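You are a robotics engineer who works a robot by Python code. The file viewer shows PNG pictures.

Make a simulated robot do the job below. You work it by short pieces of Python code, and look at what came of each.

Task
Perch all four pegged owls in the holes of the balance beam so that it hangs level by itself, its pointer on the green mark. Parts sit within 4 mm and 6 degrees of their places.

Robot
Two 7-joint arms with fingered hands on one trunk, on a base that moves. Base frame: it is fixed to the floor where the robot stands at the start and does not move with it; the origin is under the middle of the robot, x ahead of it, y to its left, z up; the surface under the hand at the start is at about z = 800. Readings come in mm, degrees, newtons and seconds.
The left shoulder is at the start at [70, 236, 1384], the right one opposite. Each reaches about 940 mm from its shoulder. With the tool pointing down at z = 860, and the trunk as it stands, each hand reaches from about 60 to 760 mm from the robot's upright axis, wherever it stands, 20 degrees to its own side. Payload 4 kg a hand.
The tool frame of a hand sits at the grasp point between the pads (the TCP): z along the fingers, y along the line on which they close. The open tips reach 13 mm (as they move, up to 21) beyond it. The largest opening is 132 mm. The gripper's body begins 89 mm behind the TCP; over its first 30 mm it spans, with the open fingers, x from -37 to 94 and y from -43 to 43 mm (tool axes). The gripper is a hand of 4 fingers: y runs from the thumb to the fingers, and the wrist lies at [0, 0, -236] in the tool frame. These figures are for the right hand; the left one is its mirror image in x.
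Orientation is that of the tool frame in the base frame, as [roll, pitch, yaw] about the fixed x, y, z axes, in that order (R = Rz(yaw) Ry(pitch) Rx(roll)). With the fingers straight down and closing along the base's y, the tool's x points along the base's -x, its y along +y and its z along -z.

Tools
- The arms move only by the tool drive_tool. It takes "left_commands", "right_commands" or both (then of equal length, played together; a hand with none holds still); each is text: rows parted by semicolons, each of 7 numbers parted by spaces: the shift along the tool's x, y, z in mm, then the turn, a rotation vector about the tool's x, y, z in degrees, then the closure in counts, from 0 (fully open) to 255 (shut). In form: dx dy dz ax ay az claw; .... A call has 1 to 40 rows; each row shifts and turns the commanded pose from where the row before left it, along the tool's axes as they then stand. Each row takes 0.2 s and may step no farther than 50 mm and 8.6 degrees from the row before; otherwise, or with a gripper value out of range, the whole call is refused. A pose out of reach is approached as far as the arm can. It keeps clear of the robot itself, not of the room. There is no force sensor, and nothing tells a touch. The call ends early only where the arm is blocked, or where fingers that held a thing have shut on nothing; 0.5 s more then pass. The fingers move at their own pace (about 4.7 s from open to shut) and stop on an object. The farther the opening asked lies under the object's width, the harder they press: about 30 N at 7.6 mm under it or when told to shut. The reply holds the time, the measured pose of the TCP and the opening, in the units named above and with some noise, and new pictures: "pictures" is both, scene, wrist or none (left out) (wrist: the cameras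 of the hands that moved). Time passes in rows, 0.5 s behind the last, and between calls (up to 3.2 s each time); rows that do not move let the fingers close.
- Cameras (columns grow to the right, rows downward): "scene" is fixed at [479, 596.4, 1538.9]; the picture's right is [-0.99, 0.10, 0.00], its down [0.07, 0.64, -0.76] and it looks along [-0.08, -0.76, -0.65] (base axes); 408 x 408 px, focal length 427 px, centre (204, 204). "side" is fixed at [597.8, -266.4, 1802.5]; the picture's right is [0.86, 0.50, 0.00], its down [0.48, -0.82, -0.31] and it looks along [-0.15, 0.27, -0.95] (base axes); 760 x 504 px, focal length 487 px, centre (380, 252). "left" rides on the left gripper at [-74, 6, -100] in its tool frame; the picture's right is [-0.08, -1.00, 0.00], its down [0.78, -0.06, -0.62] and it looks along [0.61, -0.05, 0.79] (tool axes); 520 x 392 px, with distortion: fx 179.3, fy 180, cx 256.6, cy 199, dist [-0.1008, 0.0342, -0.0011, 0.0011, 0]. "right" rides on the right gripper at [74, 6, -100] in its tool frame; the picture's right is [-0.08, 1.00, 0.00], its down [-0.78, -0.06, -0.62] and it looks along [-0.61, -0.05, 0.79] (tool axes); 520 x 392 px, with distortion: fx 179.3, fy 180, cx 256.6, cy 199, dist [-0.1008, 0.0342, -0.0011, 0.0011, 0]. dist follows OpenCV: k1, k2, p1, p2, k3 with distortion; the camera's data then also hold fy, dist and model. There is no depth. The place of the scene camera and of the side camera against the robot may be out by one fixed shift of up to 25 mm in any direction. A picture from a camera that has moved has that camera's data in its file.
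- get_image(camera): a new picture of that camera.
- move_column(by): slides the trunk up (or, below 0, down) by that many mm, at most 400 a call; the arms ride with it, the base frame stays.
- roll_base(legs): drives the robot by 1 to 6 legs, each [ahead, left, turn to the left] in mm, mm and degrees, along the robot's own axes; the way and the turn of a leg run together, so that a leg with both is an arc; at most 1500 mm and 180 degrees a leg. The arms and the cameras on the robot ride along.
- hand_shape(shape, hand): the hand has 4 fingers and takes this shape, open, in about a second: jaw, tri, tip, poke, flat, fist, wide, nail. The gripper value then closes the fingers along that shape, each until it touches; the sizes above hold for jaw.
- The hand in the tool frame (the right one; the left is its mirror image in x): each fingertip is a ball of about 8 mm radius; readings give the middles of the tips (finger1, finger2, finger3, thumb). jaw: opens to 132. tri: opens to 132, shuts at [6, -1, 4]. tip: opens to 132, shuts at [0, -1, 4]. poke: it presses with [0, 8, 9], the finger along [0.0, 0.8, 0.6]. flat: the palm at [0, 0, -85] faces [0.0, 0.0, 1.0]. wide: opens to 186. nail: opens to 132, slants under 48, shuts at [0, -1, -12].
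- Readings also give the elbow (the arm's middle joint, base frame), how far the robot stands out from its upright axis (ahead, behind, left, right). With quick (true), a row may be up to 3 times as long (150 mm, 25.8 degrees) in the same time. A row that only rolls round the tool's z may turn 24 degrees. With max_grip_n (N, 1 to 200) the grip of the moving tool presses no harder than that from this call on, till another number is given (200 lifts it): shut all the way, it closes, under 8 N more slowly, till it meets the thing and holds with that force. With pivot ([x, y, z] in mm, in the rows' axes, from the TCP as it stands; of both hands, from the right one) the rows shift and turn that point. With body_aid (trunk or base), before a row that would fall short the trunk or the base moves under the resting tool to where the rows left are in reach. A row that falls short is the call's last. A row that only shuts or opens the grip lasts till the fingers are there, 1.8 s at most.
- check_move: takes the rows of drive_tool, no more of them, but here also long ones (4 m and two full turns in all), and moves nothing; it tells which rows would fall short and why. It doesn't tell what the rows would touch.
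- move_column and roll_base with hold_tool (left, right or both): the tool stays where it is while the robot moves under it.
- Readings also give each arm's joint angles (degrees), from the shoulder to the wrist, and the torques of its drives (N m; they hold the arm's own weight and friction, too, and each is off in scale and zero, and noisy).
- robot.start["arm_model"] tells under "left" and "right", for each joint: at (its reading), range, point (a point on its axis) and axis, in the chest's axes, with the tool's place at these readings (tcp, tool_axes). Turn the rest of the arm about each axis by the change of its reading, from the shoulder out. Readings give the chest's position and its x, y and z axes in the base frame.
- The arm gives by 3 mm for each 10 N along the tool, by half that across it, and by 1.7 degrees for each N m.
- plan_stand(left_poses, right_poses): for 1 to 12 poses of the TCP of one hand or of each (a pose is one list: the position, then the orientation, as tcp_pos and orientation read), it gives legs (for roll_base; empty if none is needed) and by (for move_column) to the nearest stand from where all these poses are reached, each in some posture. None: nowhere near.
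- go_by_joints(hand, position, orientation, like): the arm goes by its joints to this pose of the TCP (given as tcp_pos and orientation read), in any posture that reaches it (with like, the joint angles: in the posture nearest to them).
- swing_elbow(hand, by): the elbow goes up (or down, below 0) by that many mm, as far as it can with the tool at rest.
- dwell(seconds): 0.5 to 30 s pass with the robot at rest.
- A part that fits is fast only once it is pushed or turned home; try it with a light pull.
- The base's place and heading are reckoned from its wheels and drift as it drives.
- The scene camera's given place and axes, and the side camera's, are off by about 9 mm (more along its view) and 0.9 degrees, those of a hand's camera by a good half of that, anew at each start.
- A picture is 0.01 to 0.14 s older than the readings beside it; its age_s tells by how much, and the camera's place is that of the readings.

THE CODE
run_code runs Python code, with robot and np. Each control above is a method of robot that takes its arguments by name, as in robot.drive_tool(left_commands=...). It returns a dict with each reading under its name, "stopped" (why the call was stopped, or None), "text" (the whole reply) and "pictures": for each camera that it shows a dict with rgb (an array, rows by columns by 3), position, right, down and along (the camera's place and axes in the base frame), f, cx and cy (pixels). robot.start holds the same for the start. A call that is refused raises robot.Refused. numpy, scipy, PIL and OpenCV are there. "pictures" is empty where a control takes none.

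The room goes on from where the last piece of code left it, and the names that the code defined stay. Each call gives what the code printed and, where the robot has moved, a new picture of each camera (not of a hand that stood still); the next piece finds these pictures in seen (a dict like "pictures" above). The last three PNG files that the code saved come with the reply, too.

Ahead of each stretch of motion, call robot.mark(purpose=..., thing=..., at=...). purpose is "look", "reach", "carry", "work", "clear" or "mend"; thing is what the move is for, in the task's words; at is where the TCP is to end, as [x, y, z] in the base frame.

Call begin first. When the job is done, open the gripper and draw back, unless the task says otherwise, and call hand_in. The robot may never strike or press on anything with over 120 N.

Request:
begin()

```text
The code runs in /workdir/runs/start0.
clock: 0.0
left_tcp_pos: [449.3, 182.1, 1175.5]
left_orientation: [-180.0, -0.1, -179.9]
left_width: 132.0
left_shape: jaw
left_fingertips: [[-23.5, 74.2, 5.2], [-0.9, 74.1, 5.2], [23.5, 74.1, 4.9], [0.0, -76.1, 3.8]]
left_joint angles: [120.2, 40.7, -107.6, 121.2, -80.5, 20.6, -101.3]
left_joint torques: [10.99, -1.83, 9.82, -2.91, 0.0, 0.07, -0.06]
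left_elbow: [318.5, 438.5, 1515.8]
right_tcp_pos: [439.5, -206.5, 1206.2]
right_orientation: [180.0, -0.1, -179.9]
right_width: 131.9
right_shape: jaw
right_fingertips: [[23.0, 74.5, 5.3], [-0.3, 74.1, 4.5], [-22.7, 74.0, 5.1], [-0.5, -75.4, 4.9]]
right_joint angles: [-31.3, 146.4, 40.8, 125.4, -55.4, 32.0, 80.8]
right_joint torques: [16.25, 2.34, 5.99, -4.76, 0.15, -0.03, -0.02]
right_elbow: [247.0, -412.6, 1628.3]
trunk travel left (down, up): [-864.0, 76.0]
robot x, y, heading: [-2.8, -0.1, -0.2]
stands out: [550.0, 288.0, 514.0, 491.0]
chest position: [5.0, 0.6, 1384.7]
chest axes: [[1.0, 0.0, -0.0032], [0.0, 1.0, 0.0], [0.0032, 0.0, 1.0]]
at 0 s; pictures: scene, right, left, side
```

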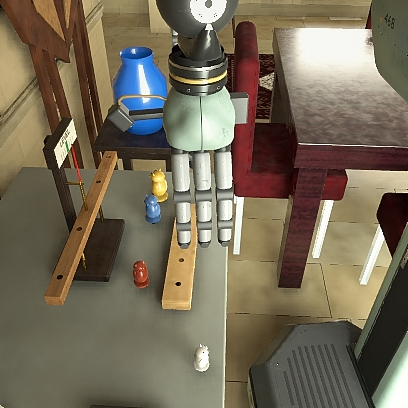

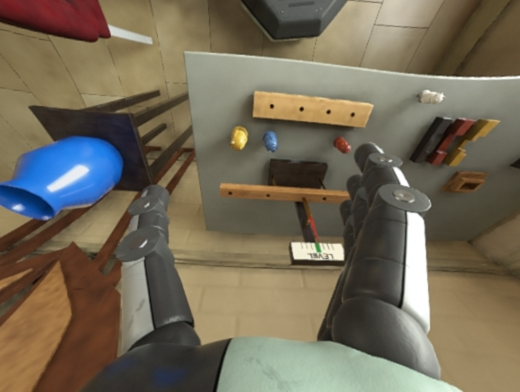

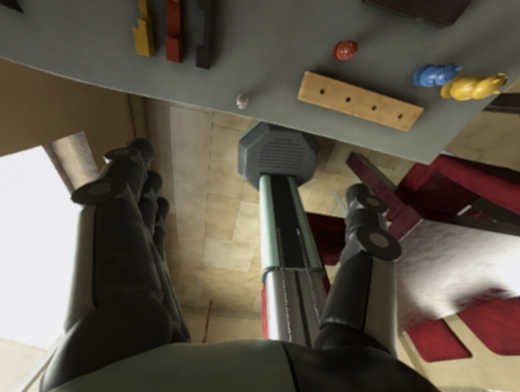

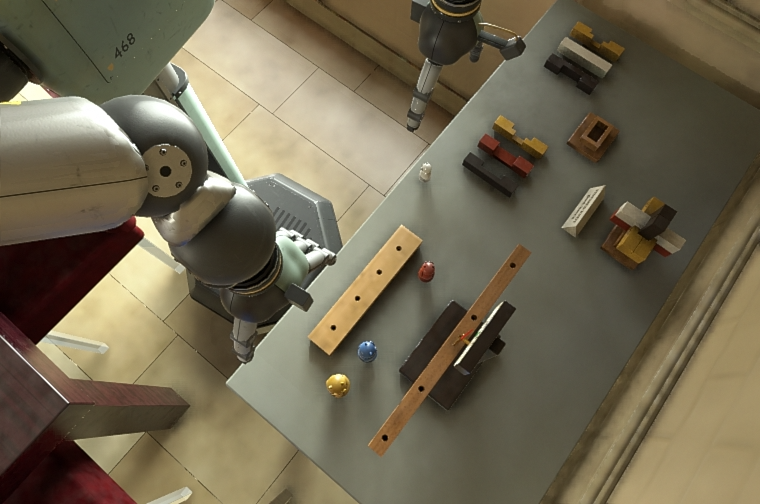

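```python
from PIL import Image
import cv2, json
print(robot.start.keys())
P=robot.start['pictures']
for k,v in P.items():
    print(k,{a:(b if a!='rgb' else b.shape) for a,b in v.items()})
def crop(p,box,s,name):
    im=Image.fromarray(np.array(p['rgb']).astype(np.uint8)).crop(box)
    im=im.resize((int(im.width*s),int(im.height*s)),Image.BICUBIC); im.save(name)
crop(P['side'],(290,140,560,470),4,'a.png')
crop(P['scene'],(20,100,240,390),4,'b.png')
crop(P['right'],(190,60,470,290),4,'c.png')
print(json.dumps(robot.start['arm_model']))
```

```text
dict_keys(['stopped', 'text', 'clock', 'left_tcp_pos', 'left_orientation', 'left_width', 'left_shape', 'left_fingertips', 'left_joint angles', 'left_joint torques', 'left_elbow', 'right_tcp_pos', 'right_orientation', 'right_width', 'right_shape', 'right_fingertips', 'right_joint angles', 'right_joint torques', 'right_elbow', 'trunk travel left (down, up)', 'robot x, y, heading', 'stands out', 'chest position', 'chest axes', 'pictures', 'arm_model'])
scene {'position': array([ 479. ,  596.4, 1538.9]), 'right': array([-0.9948,  0.1015,  0.    ]), 'down': array([ 0.0657,  0.6445, -0.7618]), 'along': array([-0.0773, -0.7579, -0.6478]), 'f': 426.7, 'cx': 204.0, 'cy': 204.0, 'age_s': 0.125, 'rgb': (408, 408, 3)}
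right {'position': array([ 365.4, -201.5, 1307.6]), 'right': array([7.70e-02, 9.97e-01, 9.00e-04]), 'down': array([ 0.7855, -0.0613,  0.6159]), 'along': array([ 0.614 , -0.0467, -0.7879]), 'f': 179.3, 'cx': 256.6, 'cy': 199.0, 'fy': 180.0, 'dist': array([-0.1008,  0.0342, -0.0011,  0.0011,  0.    ]), 'model': 'radial', 'age_s': 0.122, 'rgb': (392, 520, 3)}
left {'position': array([ 522.5,  188.5, 1274.5]), 'right': array([ 7.890e-02, -9.969e-01,  8.000e-04]), 'down': array([-0.7845, -0.0616,  0.6172]), 'along': array([-0.6152, -0.0493, -0.7869]), 'f': 179.3, 'cx': 256.6, 'cy': 199.0, 'fy': 180.0, 'dist': array([-0.1008,  0.0342, -0.0011,  0.0011,  0.    ]), 'model': 'radial', 'age_s': 0.101, 'rgb': (392, 520, 3)}
side {'position': array([ 597.8, -266.4, 1802.5]), 'right': array([0.8643, 0.503 , 0.    ]), 'down': array([ 0.4786, -0.8222, -0.308 ]), 'along': array([-0.1549,  0.2662, -0.9514]), 'f': 486.8, 'cx': 380.0, 'cy': 252.0, 'age_s': 0.113, 'rgb': (504, 760, 3)}
{"left": {"at": [120.16, 40.69, -107.58, 121.15, -80.54, 20.56, -101.28], "range": [[-66.0, 170.0], [-23.0, 147.0], [-147.0, 147.0], [2.0, 144.0], [-84.0, 84.0], [-115.0, 115.0], [-172.0, 172.0]], "point": [[65.6, 162.2, 0.5], [65.6, 235.5, 0.5], [133.8, 303.4, 40.4], [314.5, 439.2, 135.2], [413.6, 177.2, 103.7], [441.0, 182.6, 30.3], [441.3, 182.6, -24.7]], "axis": [[0.0, -1.0, 0.0], [-0.5052, 0.0, 0.863], [-0.6543, -0.652, -0.3831], [0.3116, 0.2291, -0.9222], [-0.9164, -0.1841, -0.3554], [-0.1965, 0.9805, -0.0011], [-0.0047, 0.0002, 1.0]], "slides": [false, false, false, false, false, false, false], "tcp": [442.1, 182.6, -206.0], "tool_axes": [[-1.0, -0.0009, -0.0047], [-0.0009, 1.0, -0.0002], [0.0047, -0.0002, -1.0]]}, "right": {"at": [-31.32, 146.42, 40.83, 125.37, -55.37, 32.01, 80.81], "range": [[-66.0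, 170.0], [-23.0, 147.0], [-147.0, 147.0], [2.0, 144.0], [-84.0, 84.0], [-115.0, 115.0], [-172.0, 172.0]], "point": [[65.6, -162.3, 0.5], [65.6, -235.6, 0.5], [110.5, -293.2, 74.8], [241.4, -410.6, 245.6], [388.4, -200.7, 128.1], [429.8, -207.3, 61.7], [430.1, -207.3, 6.7]], "axis": [[0.0, -1.0, 0.0], [-0.8559, 0.0, 0.5171], [0.4308, -0.5531, 0.7131], [-0.3432, 0.6304, 0.6963], [0.8344, -0.1356, 0.5341], [0.1597, 0.9872, 0.0011], [0.0049, 0.0003, -1.0]], "slides": [false, false, false, false, false, false, false], "tcp": [431.0, -207.2, -174.6], "tool_axes": [[-1.0, 0.0001, -0.0049], [0.0001, 1.0, 0.0003], [0.0049, 0.0003, -1.0]]}}
at 0 s; pictures: a.png, b.png, c.png
```

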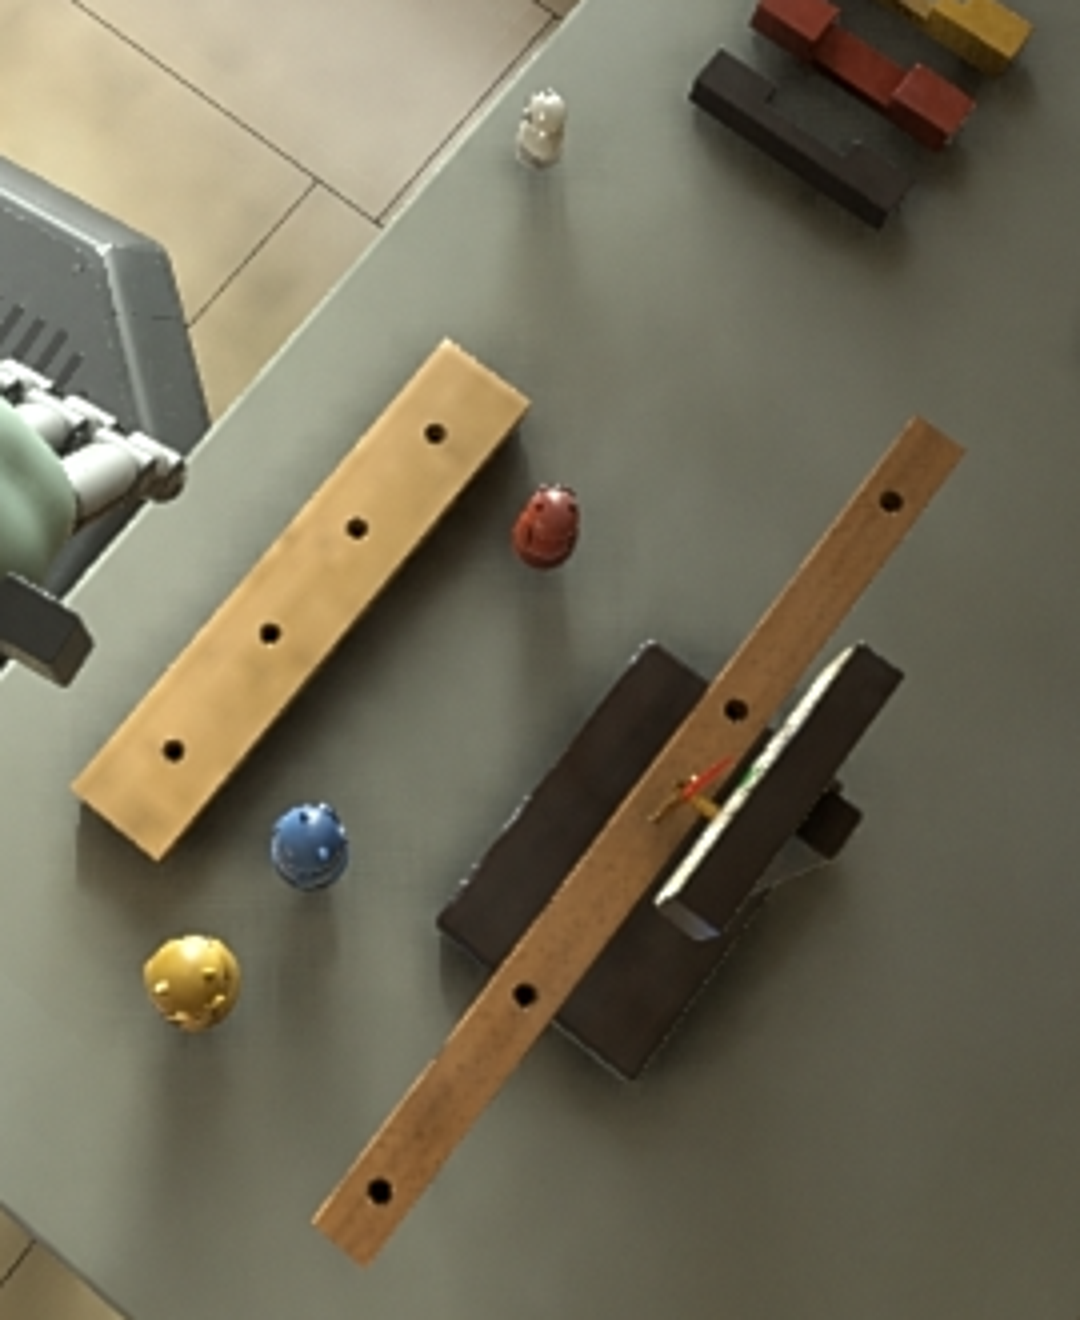

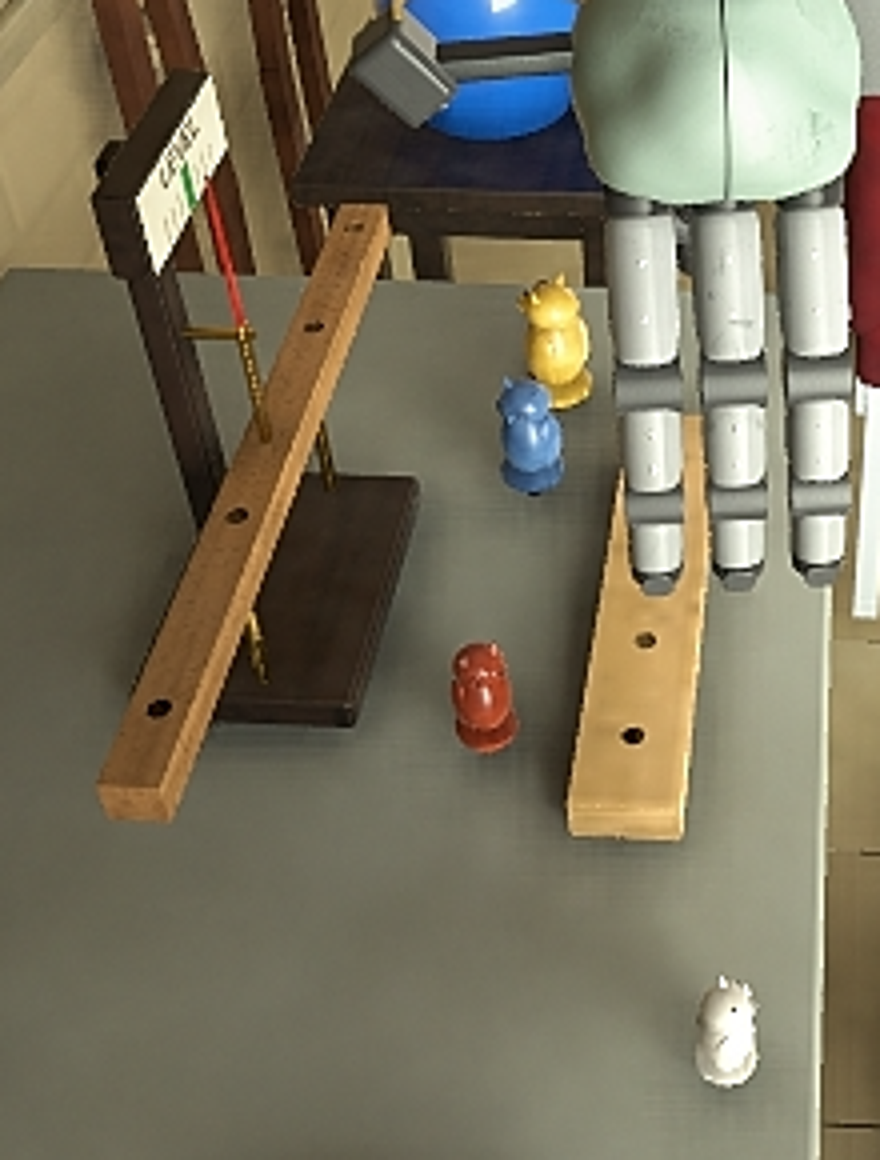

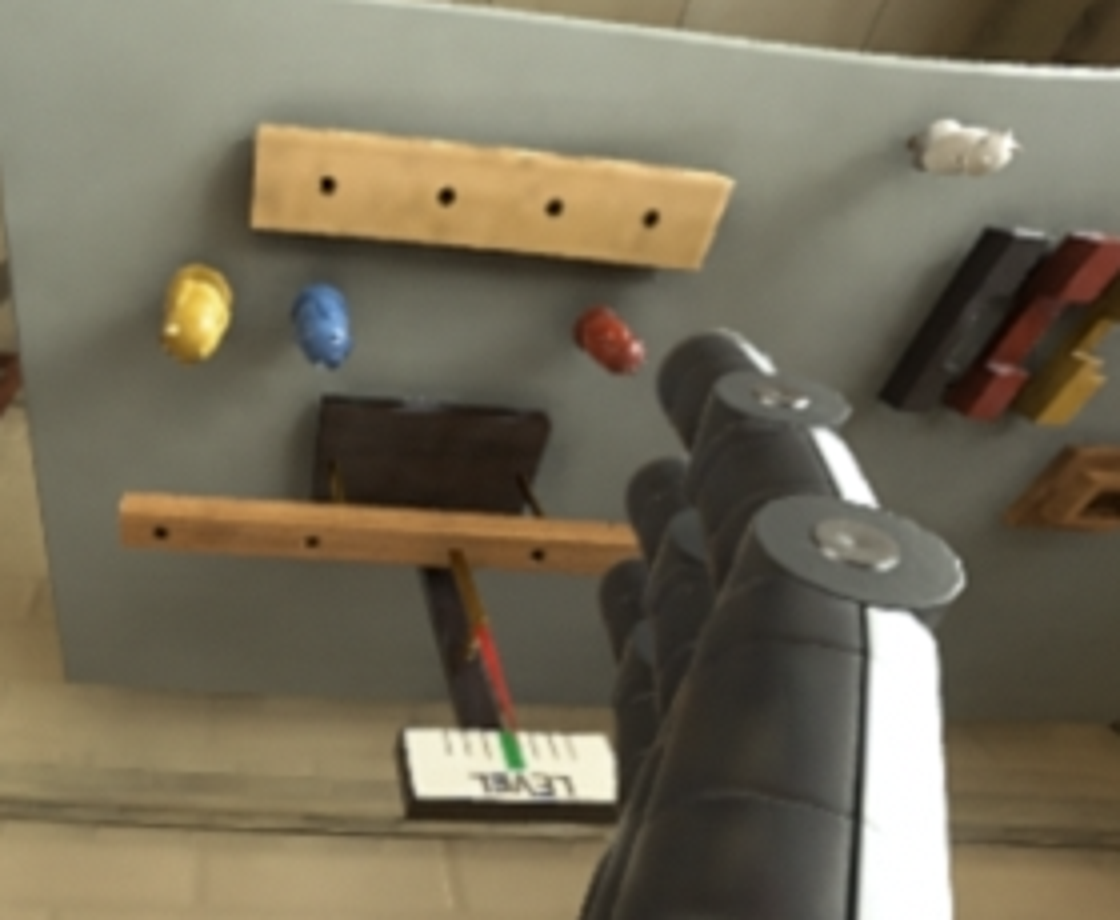

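```python
def avg(cam,n=8):
    ims=[];p=None
    for i in range(n):
        r=robot.get_image(camera=cam); p=r['pictures'][cam]; ims.append(np.array(p['rgb']).astype(float))
    q=dict(p); q['rgb']=np.mean(ims,0); q['all']=ims; q['r']={k:v for k,v in r.items() if k not in('pictures','text')}
    return q
A={c:avg(c) for c in ['scene','side','right','left']}
print(A['scene']['r'])
for c in A: print(c,np.std(A[c]['all'],0).mean(), A[c]['position'])
def cr(p,box,s):
    im=Image.fromarray(np.clip(np.array(p['rgb']),0,255).astype(np.uint8)).crop(box)
    return im.resize((int(im.width*s),int(im.height*s)),Image.LANCZOS)
def mont(ims,name):
    W=sum(i.width for i in ims);H=max(i.height for i in ims)
    m=Image.new('RGB',(W,H));x=0
    for i in ims: m.paste(i,(x,0));x+=i.width
    m.save(name)
mont([cr(A['scene'],(135,160,180,230),11),cr(A['scene'],(120,245,160,300),11),cr(A['scene'],(185,330,220,385),11)],'a.png')
cr(A['left'],(220,20,520,150),5).save('b.png')
cr(A['side'],(540,150,700,290),7).save('c.png')
```

```text
{'stopped': None, 'taken': ''}
scene 0.6856573669543468 [ 479.   596.4 1538.9]
side 0.6914177228639329 [ 597.8 -266.4 1802.5]
right 3.033041382927723 [ 365.4 -201.5 1307.6]
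left 3.593955293407529 [ 522.5  188.5 1274.5]
at 0 s; pictures: a.png, b.png, c.png
```

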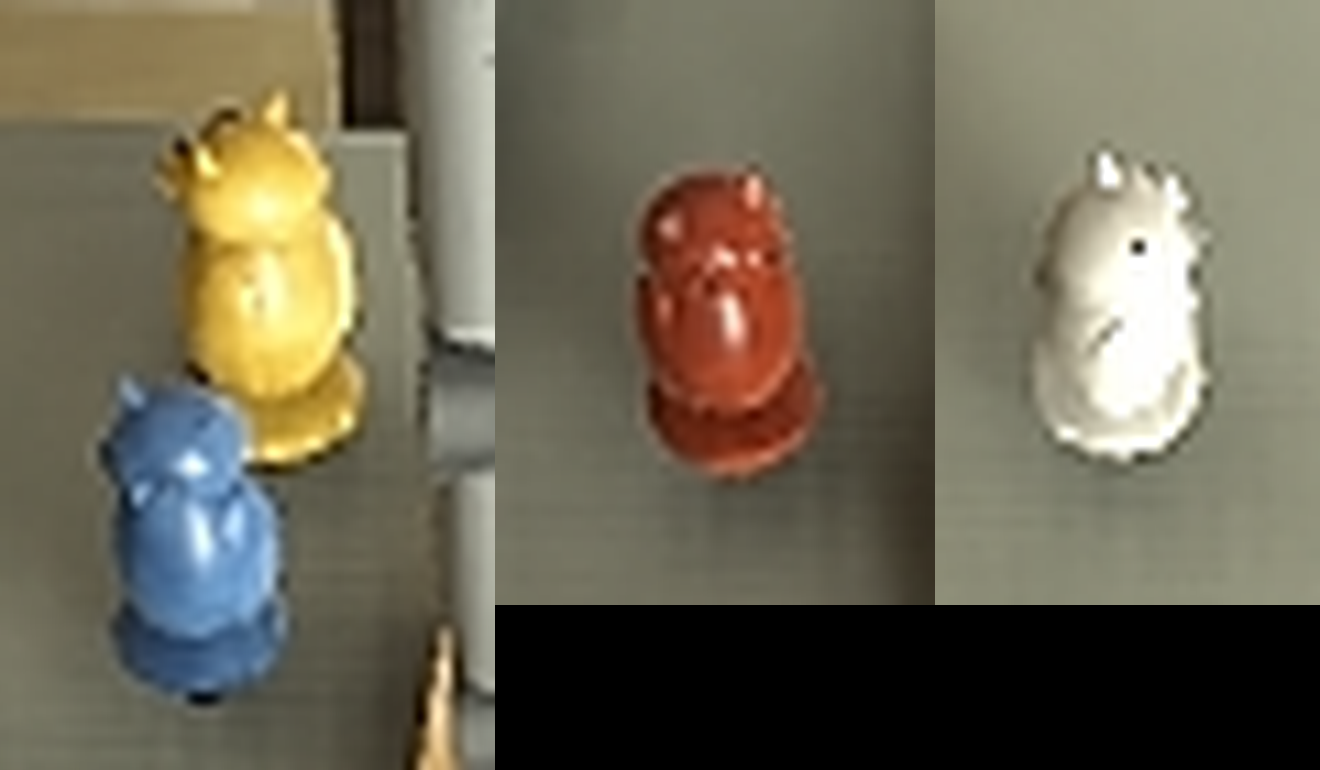

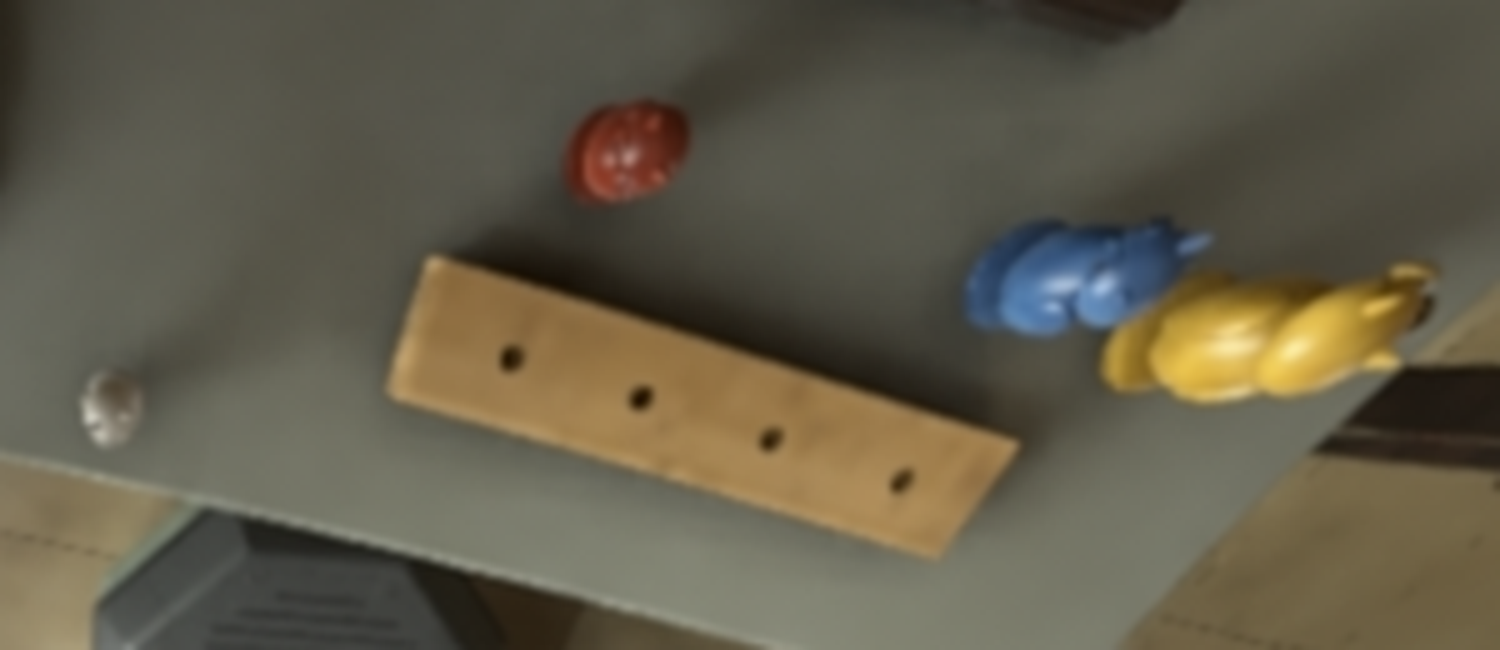

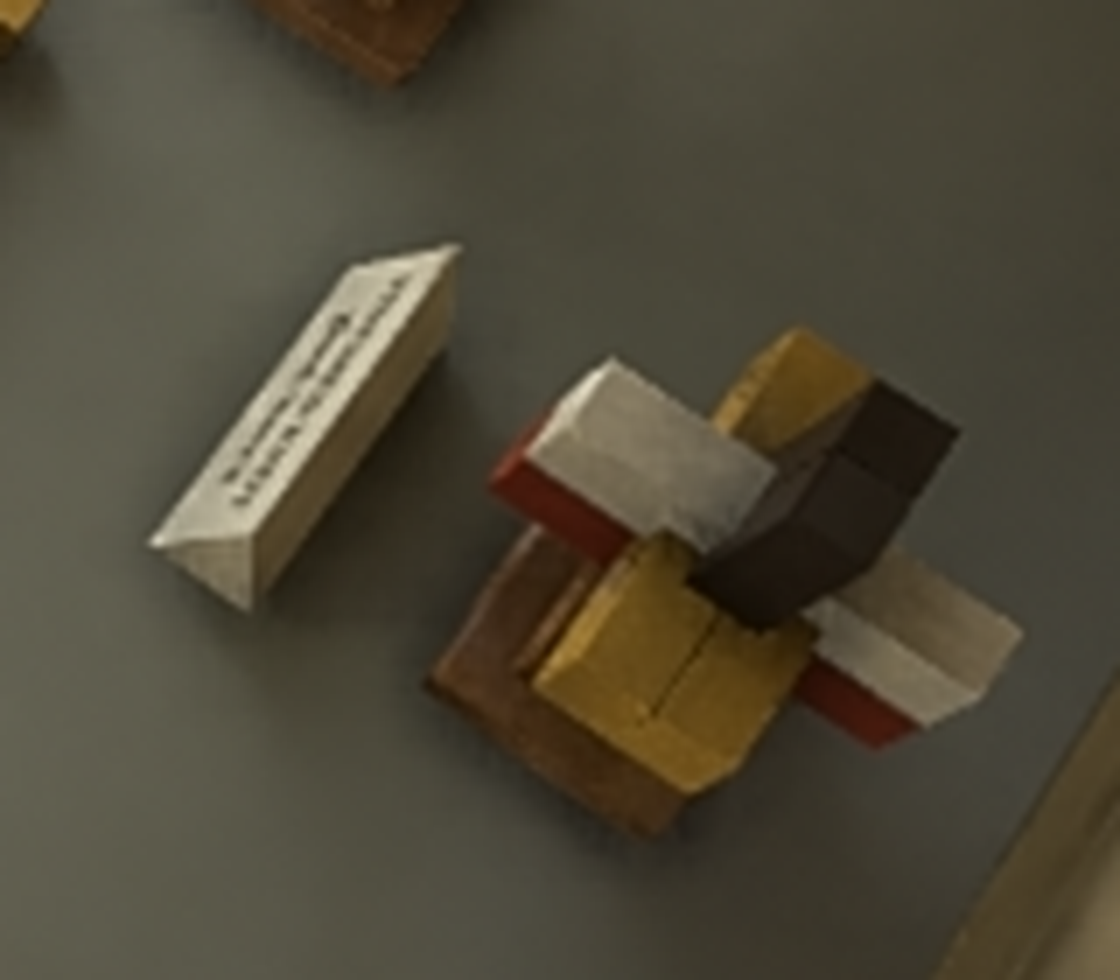

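```python
from scipy.spatial.transform import Rotation as Rot
from scipy.optimize import least_squares
def Rc(p): 
    M=np.array([p['right'],p['down'],p['along']]).T
    U,S,V=np.linalg.svd(M); return U@V
def proj(p,X):
    X=np.atleast_2d(np.array(X,float)); Y=(X-np.array(p['position']))@Rc(p)
    x=Y[:,0]/Y[:,2];y=Y[:,1]/Y[:,2]
    if 'dist' in p:
        k1,k2,p1,p2,k3=p['dist'];r2=x*x+y*y;k=1+k1*r2+k2*r2*r2+k3*r2**3
        x,y=x*k+2*p1*x*y+p2*(r2+2*x*x), y*k+p1*(r2+2*y*y)+2*p2*x*y
    return np.stack([p['f']*x+p['cx'],p.get('fy',p['f'])*y+p['cy']],1)
def ray(p,uv):
    u,v=uv
    if 'dist' in p:
        K=np.array([[p['f'],0,p['cx']],[0,p['fy'],p['cy']],[0,0,1]])
        x,y=cv2.undistortPointsIter(np.array([[[u,v]]],float),K,np.array(p['dist']),None,None,(3,100,1e-9))[0,0]
    else: x,y=(u-p['cx'])/p['f'],(v-p['cy'])/p['f']
    d=Rc(p)@np.array([x,y,1]);return np.array(p['position'],float),d/np.linalg.norm(d)
def atz(p,uv,z):
    o,d=ray(p,uv);return o+d*(z-o[2])/d[2]
def tri(obs):
    M=np.zeros((3,3));b=np.zeros(3);rs=[ray(p,uv) for p,uv in obs]
    for o,d in rs: Q=np.eye(3)-np.outer(d,d);M+=Q;b+=Q@o
    X=np.linalg.solve(M,b);return X,[round(float(np.linalg.norm(np.cross(X-o,d))),1) for o,d in rs]
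def dark(p,uv,r=4):
    # centroid of dark blob; continuous coords (pixel centre = index+0.5)
    g=np.array(p['rgb'],float)[:,:,0]
    u,v=uv
    for it in range(3):
        i0,j0=int(v),int(u)
        ii,jj=np.mgrid[i0-r-1:i0+r+2,j0-r-1:j0+r+2]
        d=np.hypot(ii+.5-v,jj+.5-u); G=g[ii,jj]
        bg=np.median(G[(d>r-1)&(d<r+.5)])
        w=np.clip(bg*0.85-G,0,None)*(d<r)
        u,v=(w*(jj+.5)).sum()/w.sum(),(w*(ii+.5)).sum()/w.sum()
    return (round(u,2),round(v,2))
S=lambda x,y:(290+x/4,140+y/4)
C=lambda x,y:(20+x/4,100+y/4)
Rr=lambda x,y:(190+x/4,60+y/4)
L=lambda x,y:(220+x/5,20+y/5)
F={
'r1':{'side':S(435,433),'scene':C(632,736),'right':Rr(651,217),'left':L(511,358)},
'r2':{'side':S(357,528),'scene':C(646,640),'right':Rr(554,207),'left':L(641,398)},
'r3':{'side':S(269,633),'right':Rr(447,196),'left':L(771,439)},
'r4':{'side':S(173,750),'right':Rr(327,185),'left':L(902,481)},
'b1':{'side':S(891,501),'scene':C(159,708)},
'b2':{'side':S(735,710),'scene':C(237,515),'right':Rr(538,554)},
'b3':{'side':S(525,995),'scene':C(314,327),'right':Rr(312,541)},
'b4':{'side':S(379,1191),'scene':C(354,227),'right':Rr(161,532)}}
for k in F:
    for c in F[k]: F[k][c]=dark(A[c],F[k][c],5 if c=='side' else 4 if c!='right' or k[0]=='r' else 3)
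    print(k,F[k]); print('   ',tri([(A[c],F[k][c]) for c in F[k]]))
    cs=list(F[k])
    for i in range(len(cs)):
        for j in range(i): print('       ',cs[i],cs[j],np.round(tri([(A[c],F[k][c]) for c in (cs[i],cs[j])])[0],1))
```

```text
r1 {'side': (np.float64(398.81), np.float64(248.49)), 'scene': (np.float64(178.25), np.float64(284.0)), 'right': (np.float64(352.75), np.float64(114.81)), 'left': (np.float64(322.3), np.float64(91.7))}
    (array([478.68042255,  32.99285932, 838.74678805]), [8.5, 6.3, 4.9, 11.7])
        scene side [473.   28.9 841.7]
        right side [475.5  19.1 867.6]
        right scene [478.3  29.7 843.7]
        left side [476.6  35.6 820.4]
        left scene [481.5  50.1 865. ]
        left right [485.8  38.2 826.3]
r2 {'side': (np.float64(379.32), np.float64(272.2)), 'scene': (np.float64(181.65), np.float64(260.2)), 'right': (np.float64(328.64), np.float64(112.06)), 'left': (np.float64(348.29), np.float64(99.64))}
    (array([468.87526709, -31.03458774, 838.66335507]), [8.3, 7.6, 4.9, 12.4])
        scene side [462.8 -35.8 841.8]
        right side [466.3 -43.  871.8]
        right scene [467.9 -33.1 846.2]
        left side [467.  -30.4 819.6]
        left scene [472.2  -8.1 868.9]
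        left right [476.3 -26.4 826.5]
r3 {'side': (np.float64(357.56), np.float64(298.44)), 'right': (np.float64(301.68), np.float64(109.21)), 'left': (np.float64(374.16), np.float64(107.96))}
    (array([460.289888  , -98.45929889, 828.00015167]), [11.5, 5.8, 6.3])
        right side [ 456.4 -108.6  874.5]
        left side [ 456.4 -101.2  818.6]
        left right [465.9 -95.7 826.1]
r4 {'side': (np.float64(333.47), np.float64(327.77)), 'right': (np.float64(271.91), np.float64(106.38)), 'left': (np.float64(400.35), np.float64(116.33))}
    (array([ 449.28870801, -173.39729576,  827.20731076]), [11.7, 6.1, 6.1])
        right side [ 446.1 -177.7  871. ]
        left side [ 445.4 -177.6  818.4]
        left right [ 454.8 -170.1  826.4]
b1 {'side': (np.float64(512.83), np.float64(265.44)), 'scene': (np.float64(59.88), np.float64(277.16))}
    (array([683.75666985,  74.84010148, 943.36712792]), [1.7, 1.7])
        scene side [683.8  74.8 943.4]
b2 {'side': (np.float64(473.98), np.float64(317.66)), 'scene': (np.float64(79.5), np.float64(228.99)), 'right': (np.float64(324.5), np.float64(198.76))}
    (array([663.98289361, -47.20824644, 943.44423304]), [0.8, 1.5, 1.7])
        scene side [664.6 -48.  943.8]
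        right side [663.9 -46.5 941.5]
        right scene [663.8 -46.6 943.9]
b3 {'side': (np.float64(421.32), np.float64(388.79)), 'scene': (np.float64(98.53), np.float64(181.87)), 'right': (np.float64(268.14), np.float64(195.55))}
    (array([ 640.20618831, -197.93245657,  945.6389873 ]), [4.4, 1.2, 5.0])
        scene side [ 641.1 -202.1  943.9]
        right side [ 642.1 -197.3  940.5]
        right scene [ 637.8 -193.5  949.2]
b4 {'side': (np.float64(385.02), np.float64(437.89)), 'scene': (np.float64(108.93), np.float64(156.99)), 'right': (np.float64(230.22), np.float64(193.31))}
    (array([ 624.94920302, -294.72138709,  946.5541904 ]), [6.2, 2.9, 7.2])
        scene side [ 625.4 -300.9  944.6]
        right side [ 629.2 -295.3  936.8]
        right scene [ 620.2 -286.2  953.5]
at 0 s; pictures: none, as the robot has not moved
```

```python
from PIL import ImageDraw
def grid(p,box,s,step=10,pts=None,gain=1.0):
    q=dict(p);q['rgb']=255*(np.clip(np.array(p['rgb'],float)/255,0,1))**(1/gain)
    im=cr(q,box,s);d=ImageDraw.Draw(im)
    for x in range((box[0]//step+1)*step,box[2],step):
        X=(x-box[0])*s;d.line([(X,0),(X,6)],fill=(0,255,255));d.text((X-8,8),str(x),fill=(0,255,255))
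    for y in range((box[1]//step+1)*step,box[3],step):
        Y=(y-box[1])*s;d.line([(0,Y),(6,Y)],fill=(0,255,255));d.text((8,Y-5),str(y),fill=(0,255,255))
    if pts is not None:
        for u,v in pts:
            X=(u-box[0])*s;Y=(v-box[1])*s;d.ellipse([X-1.5,Y-1.5,X+1.5,Y+1.5],fill=(255,0,255))
    return im
grid(A['side'],(400,0,680,220),5,20).save('a.png')
grid(A['right'],(380,60,520,220),8,20).save('b.png')
grid(A['left'],(0,0,520,180),3,20,gain=1.4).save('c.png')
```

```text
at 0 s; pictures: a.png, b.png, c.png
```

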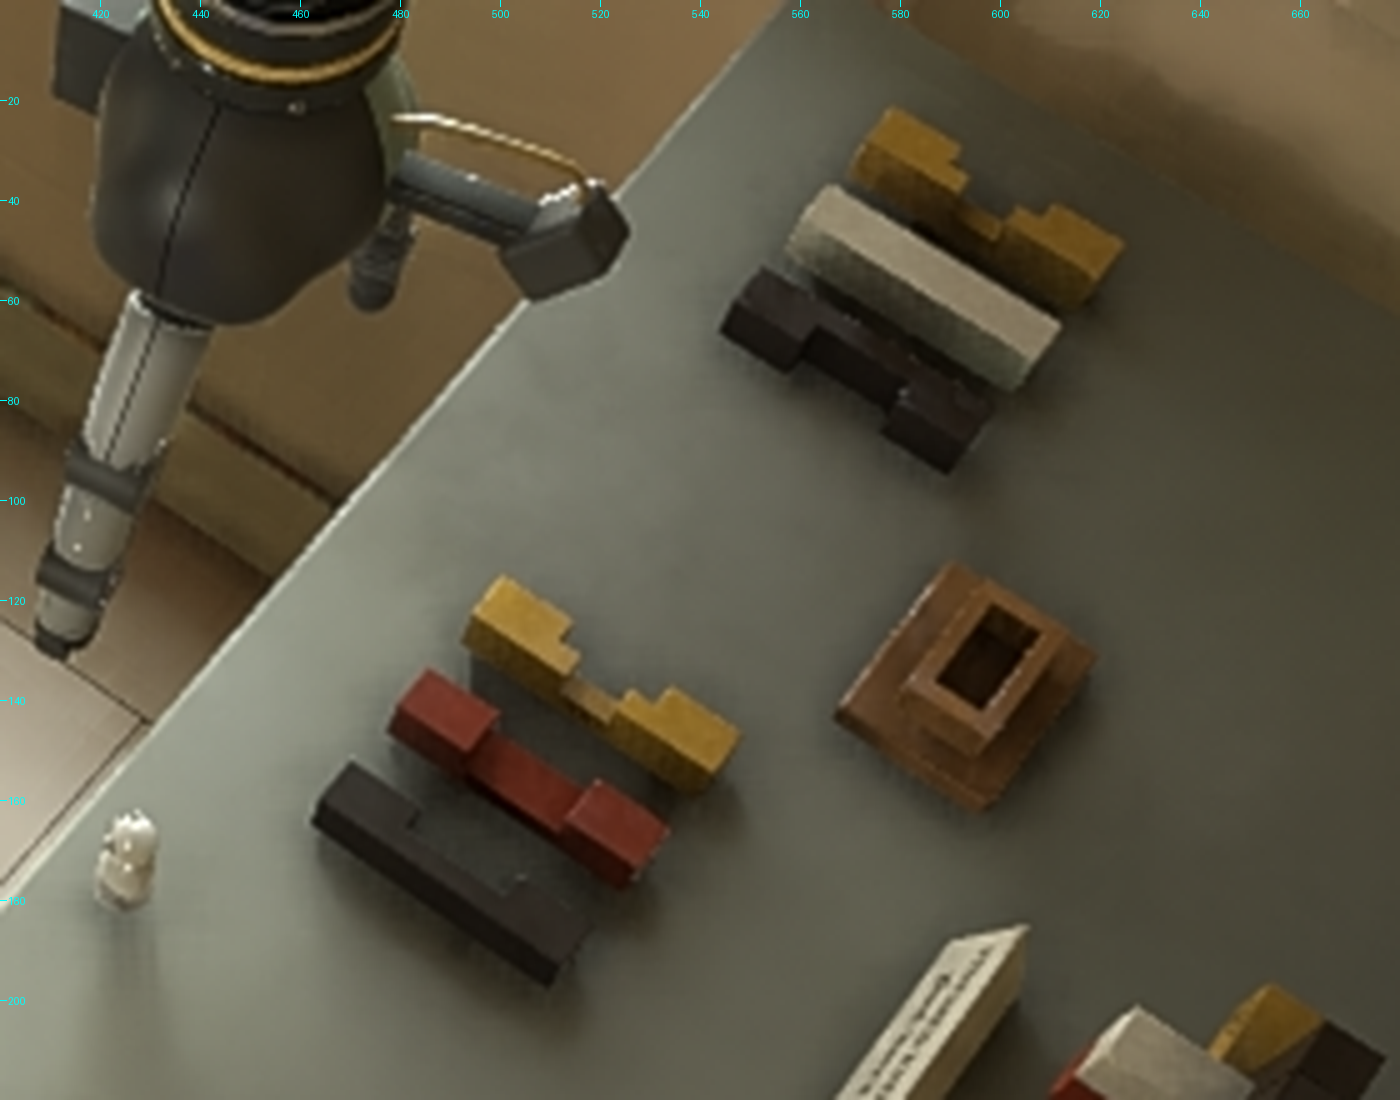

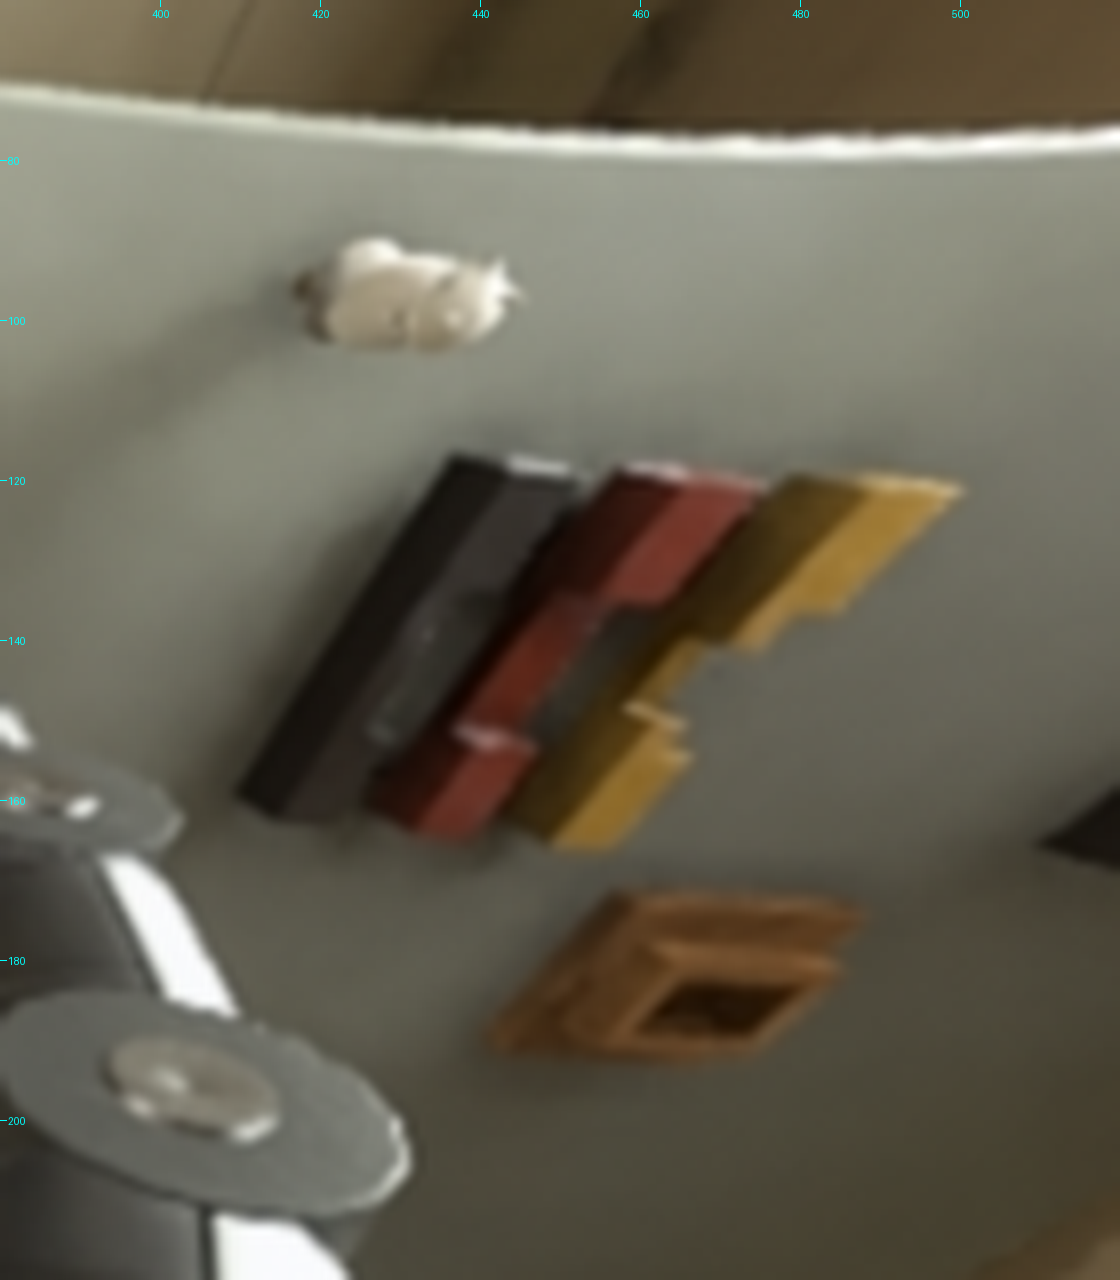

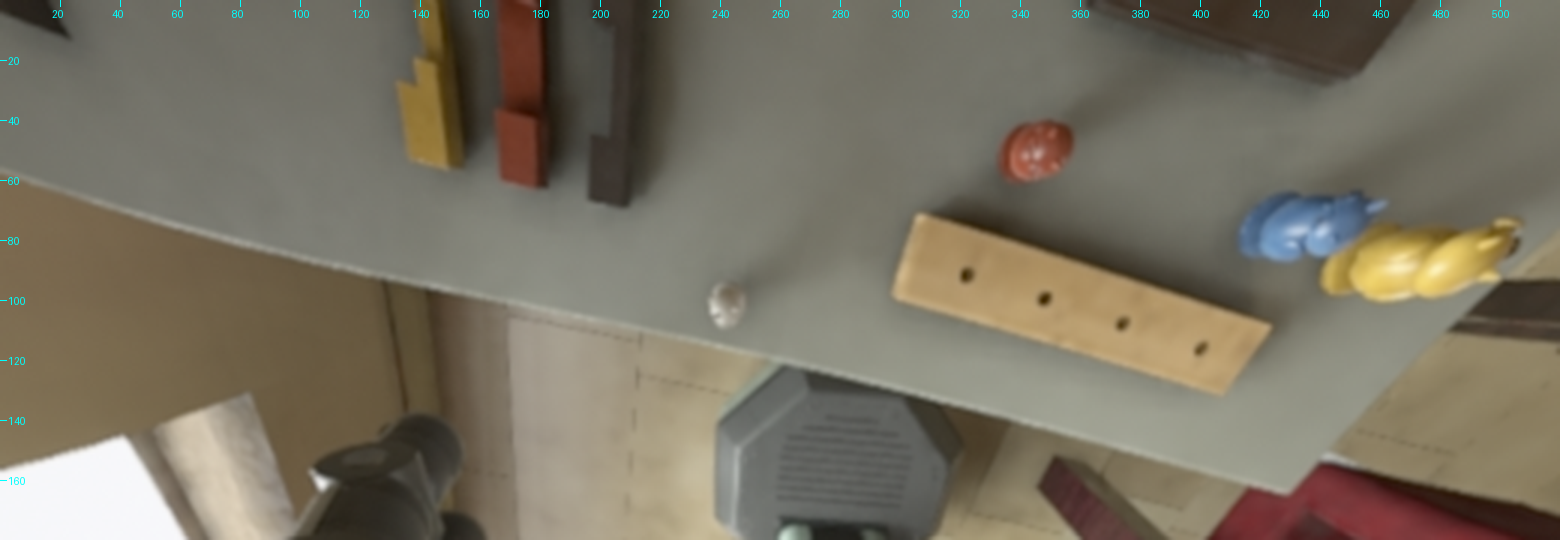

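```python
grid(A['side'],(360,230,540,470),6,20,gain=1.4).save('a.png')
grid(A['scene'],(30,110,140,315),7,20,gain=1.4).save('b.png')
grid(A['right'],(180,40,380,280),6,20,gain=1.4).save('c.png')
```

```text
at 0 s; pictures: a.png, b.png, c.png
```

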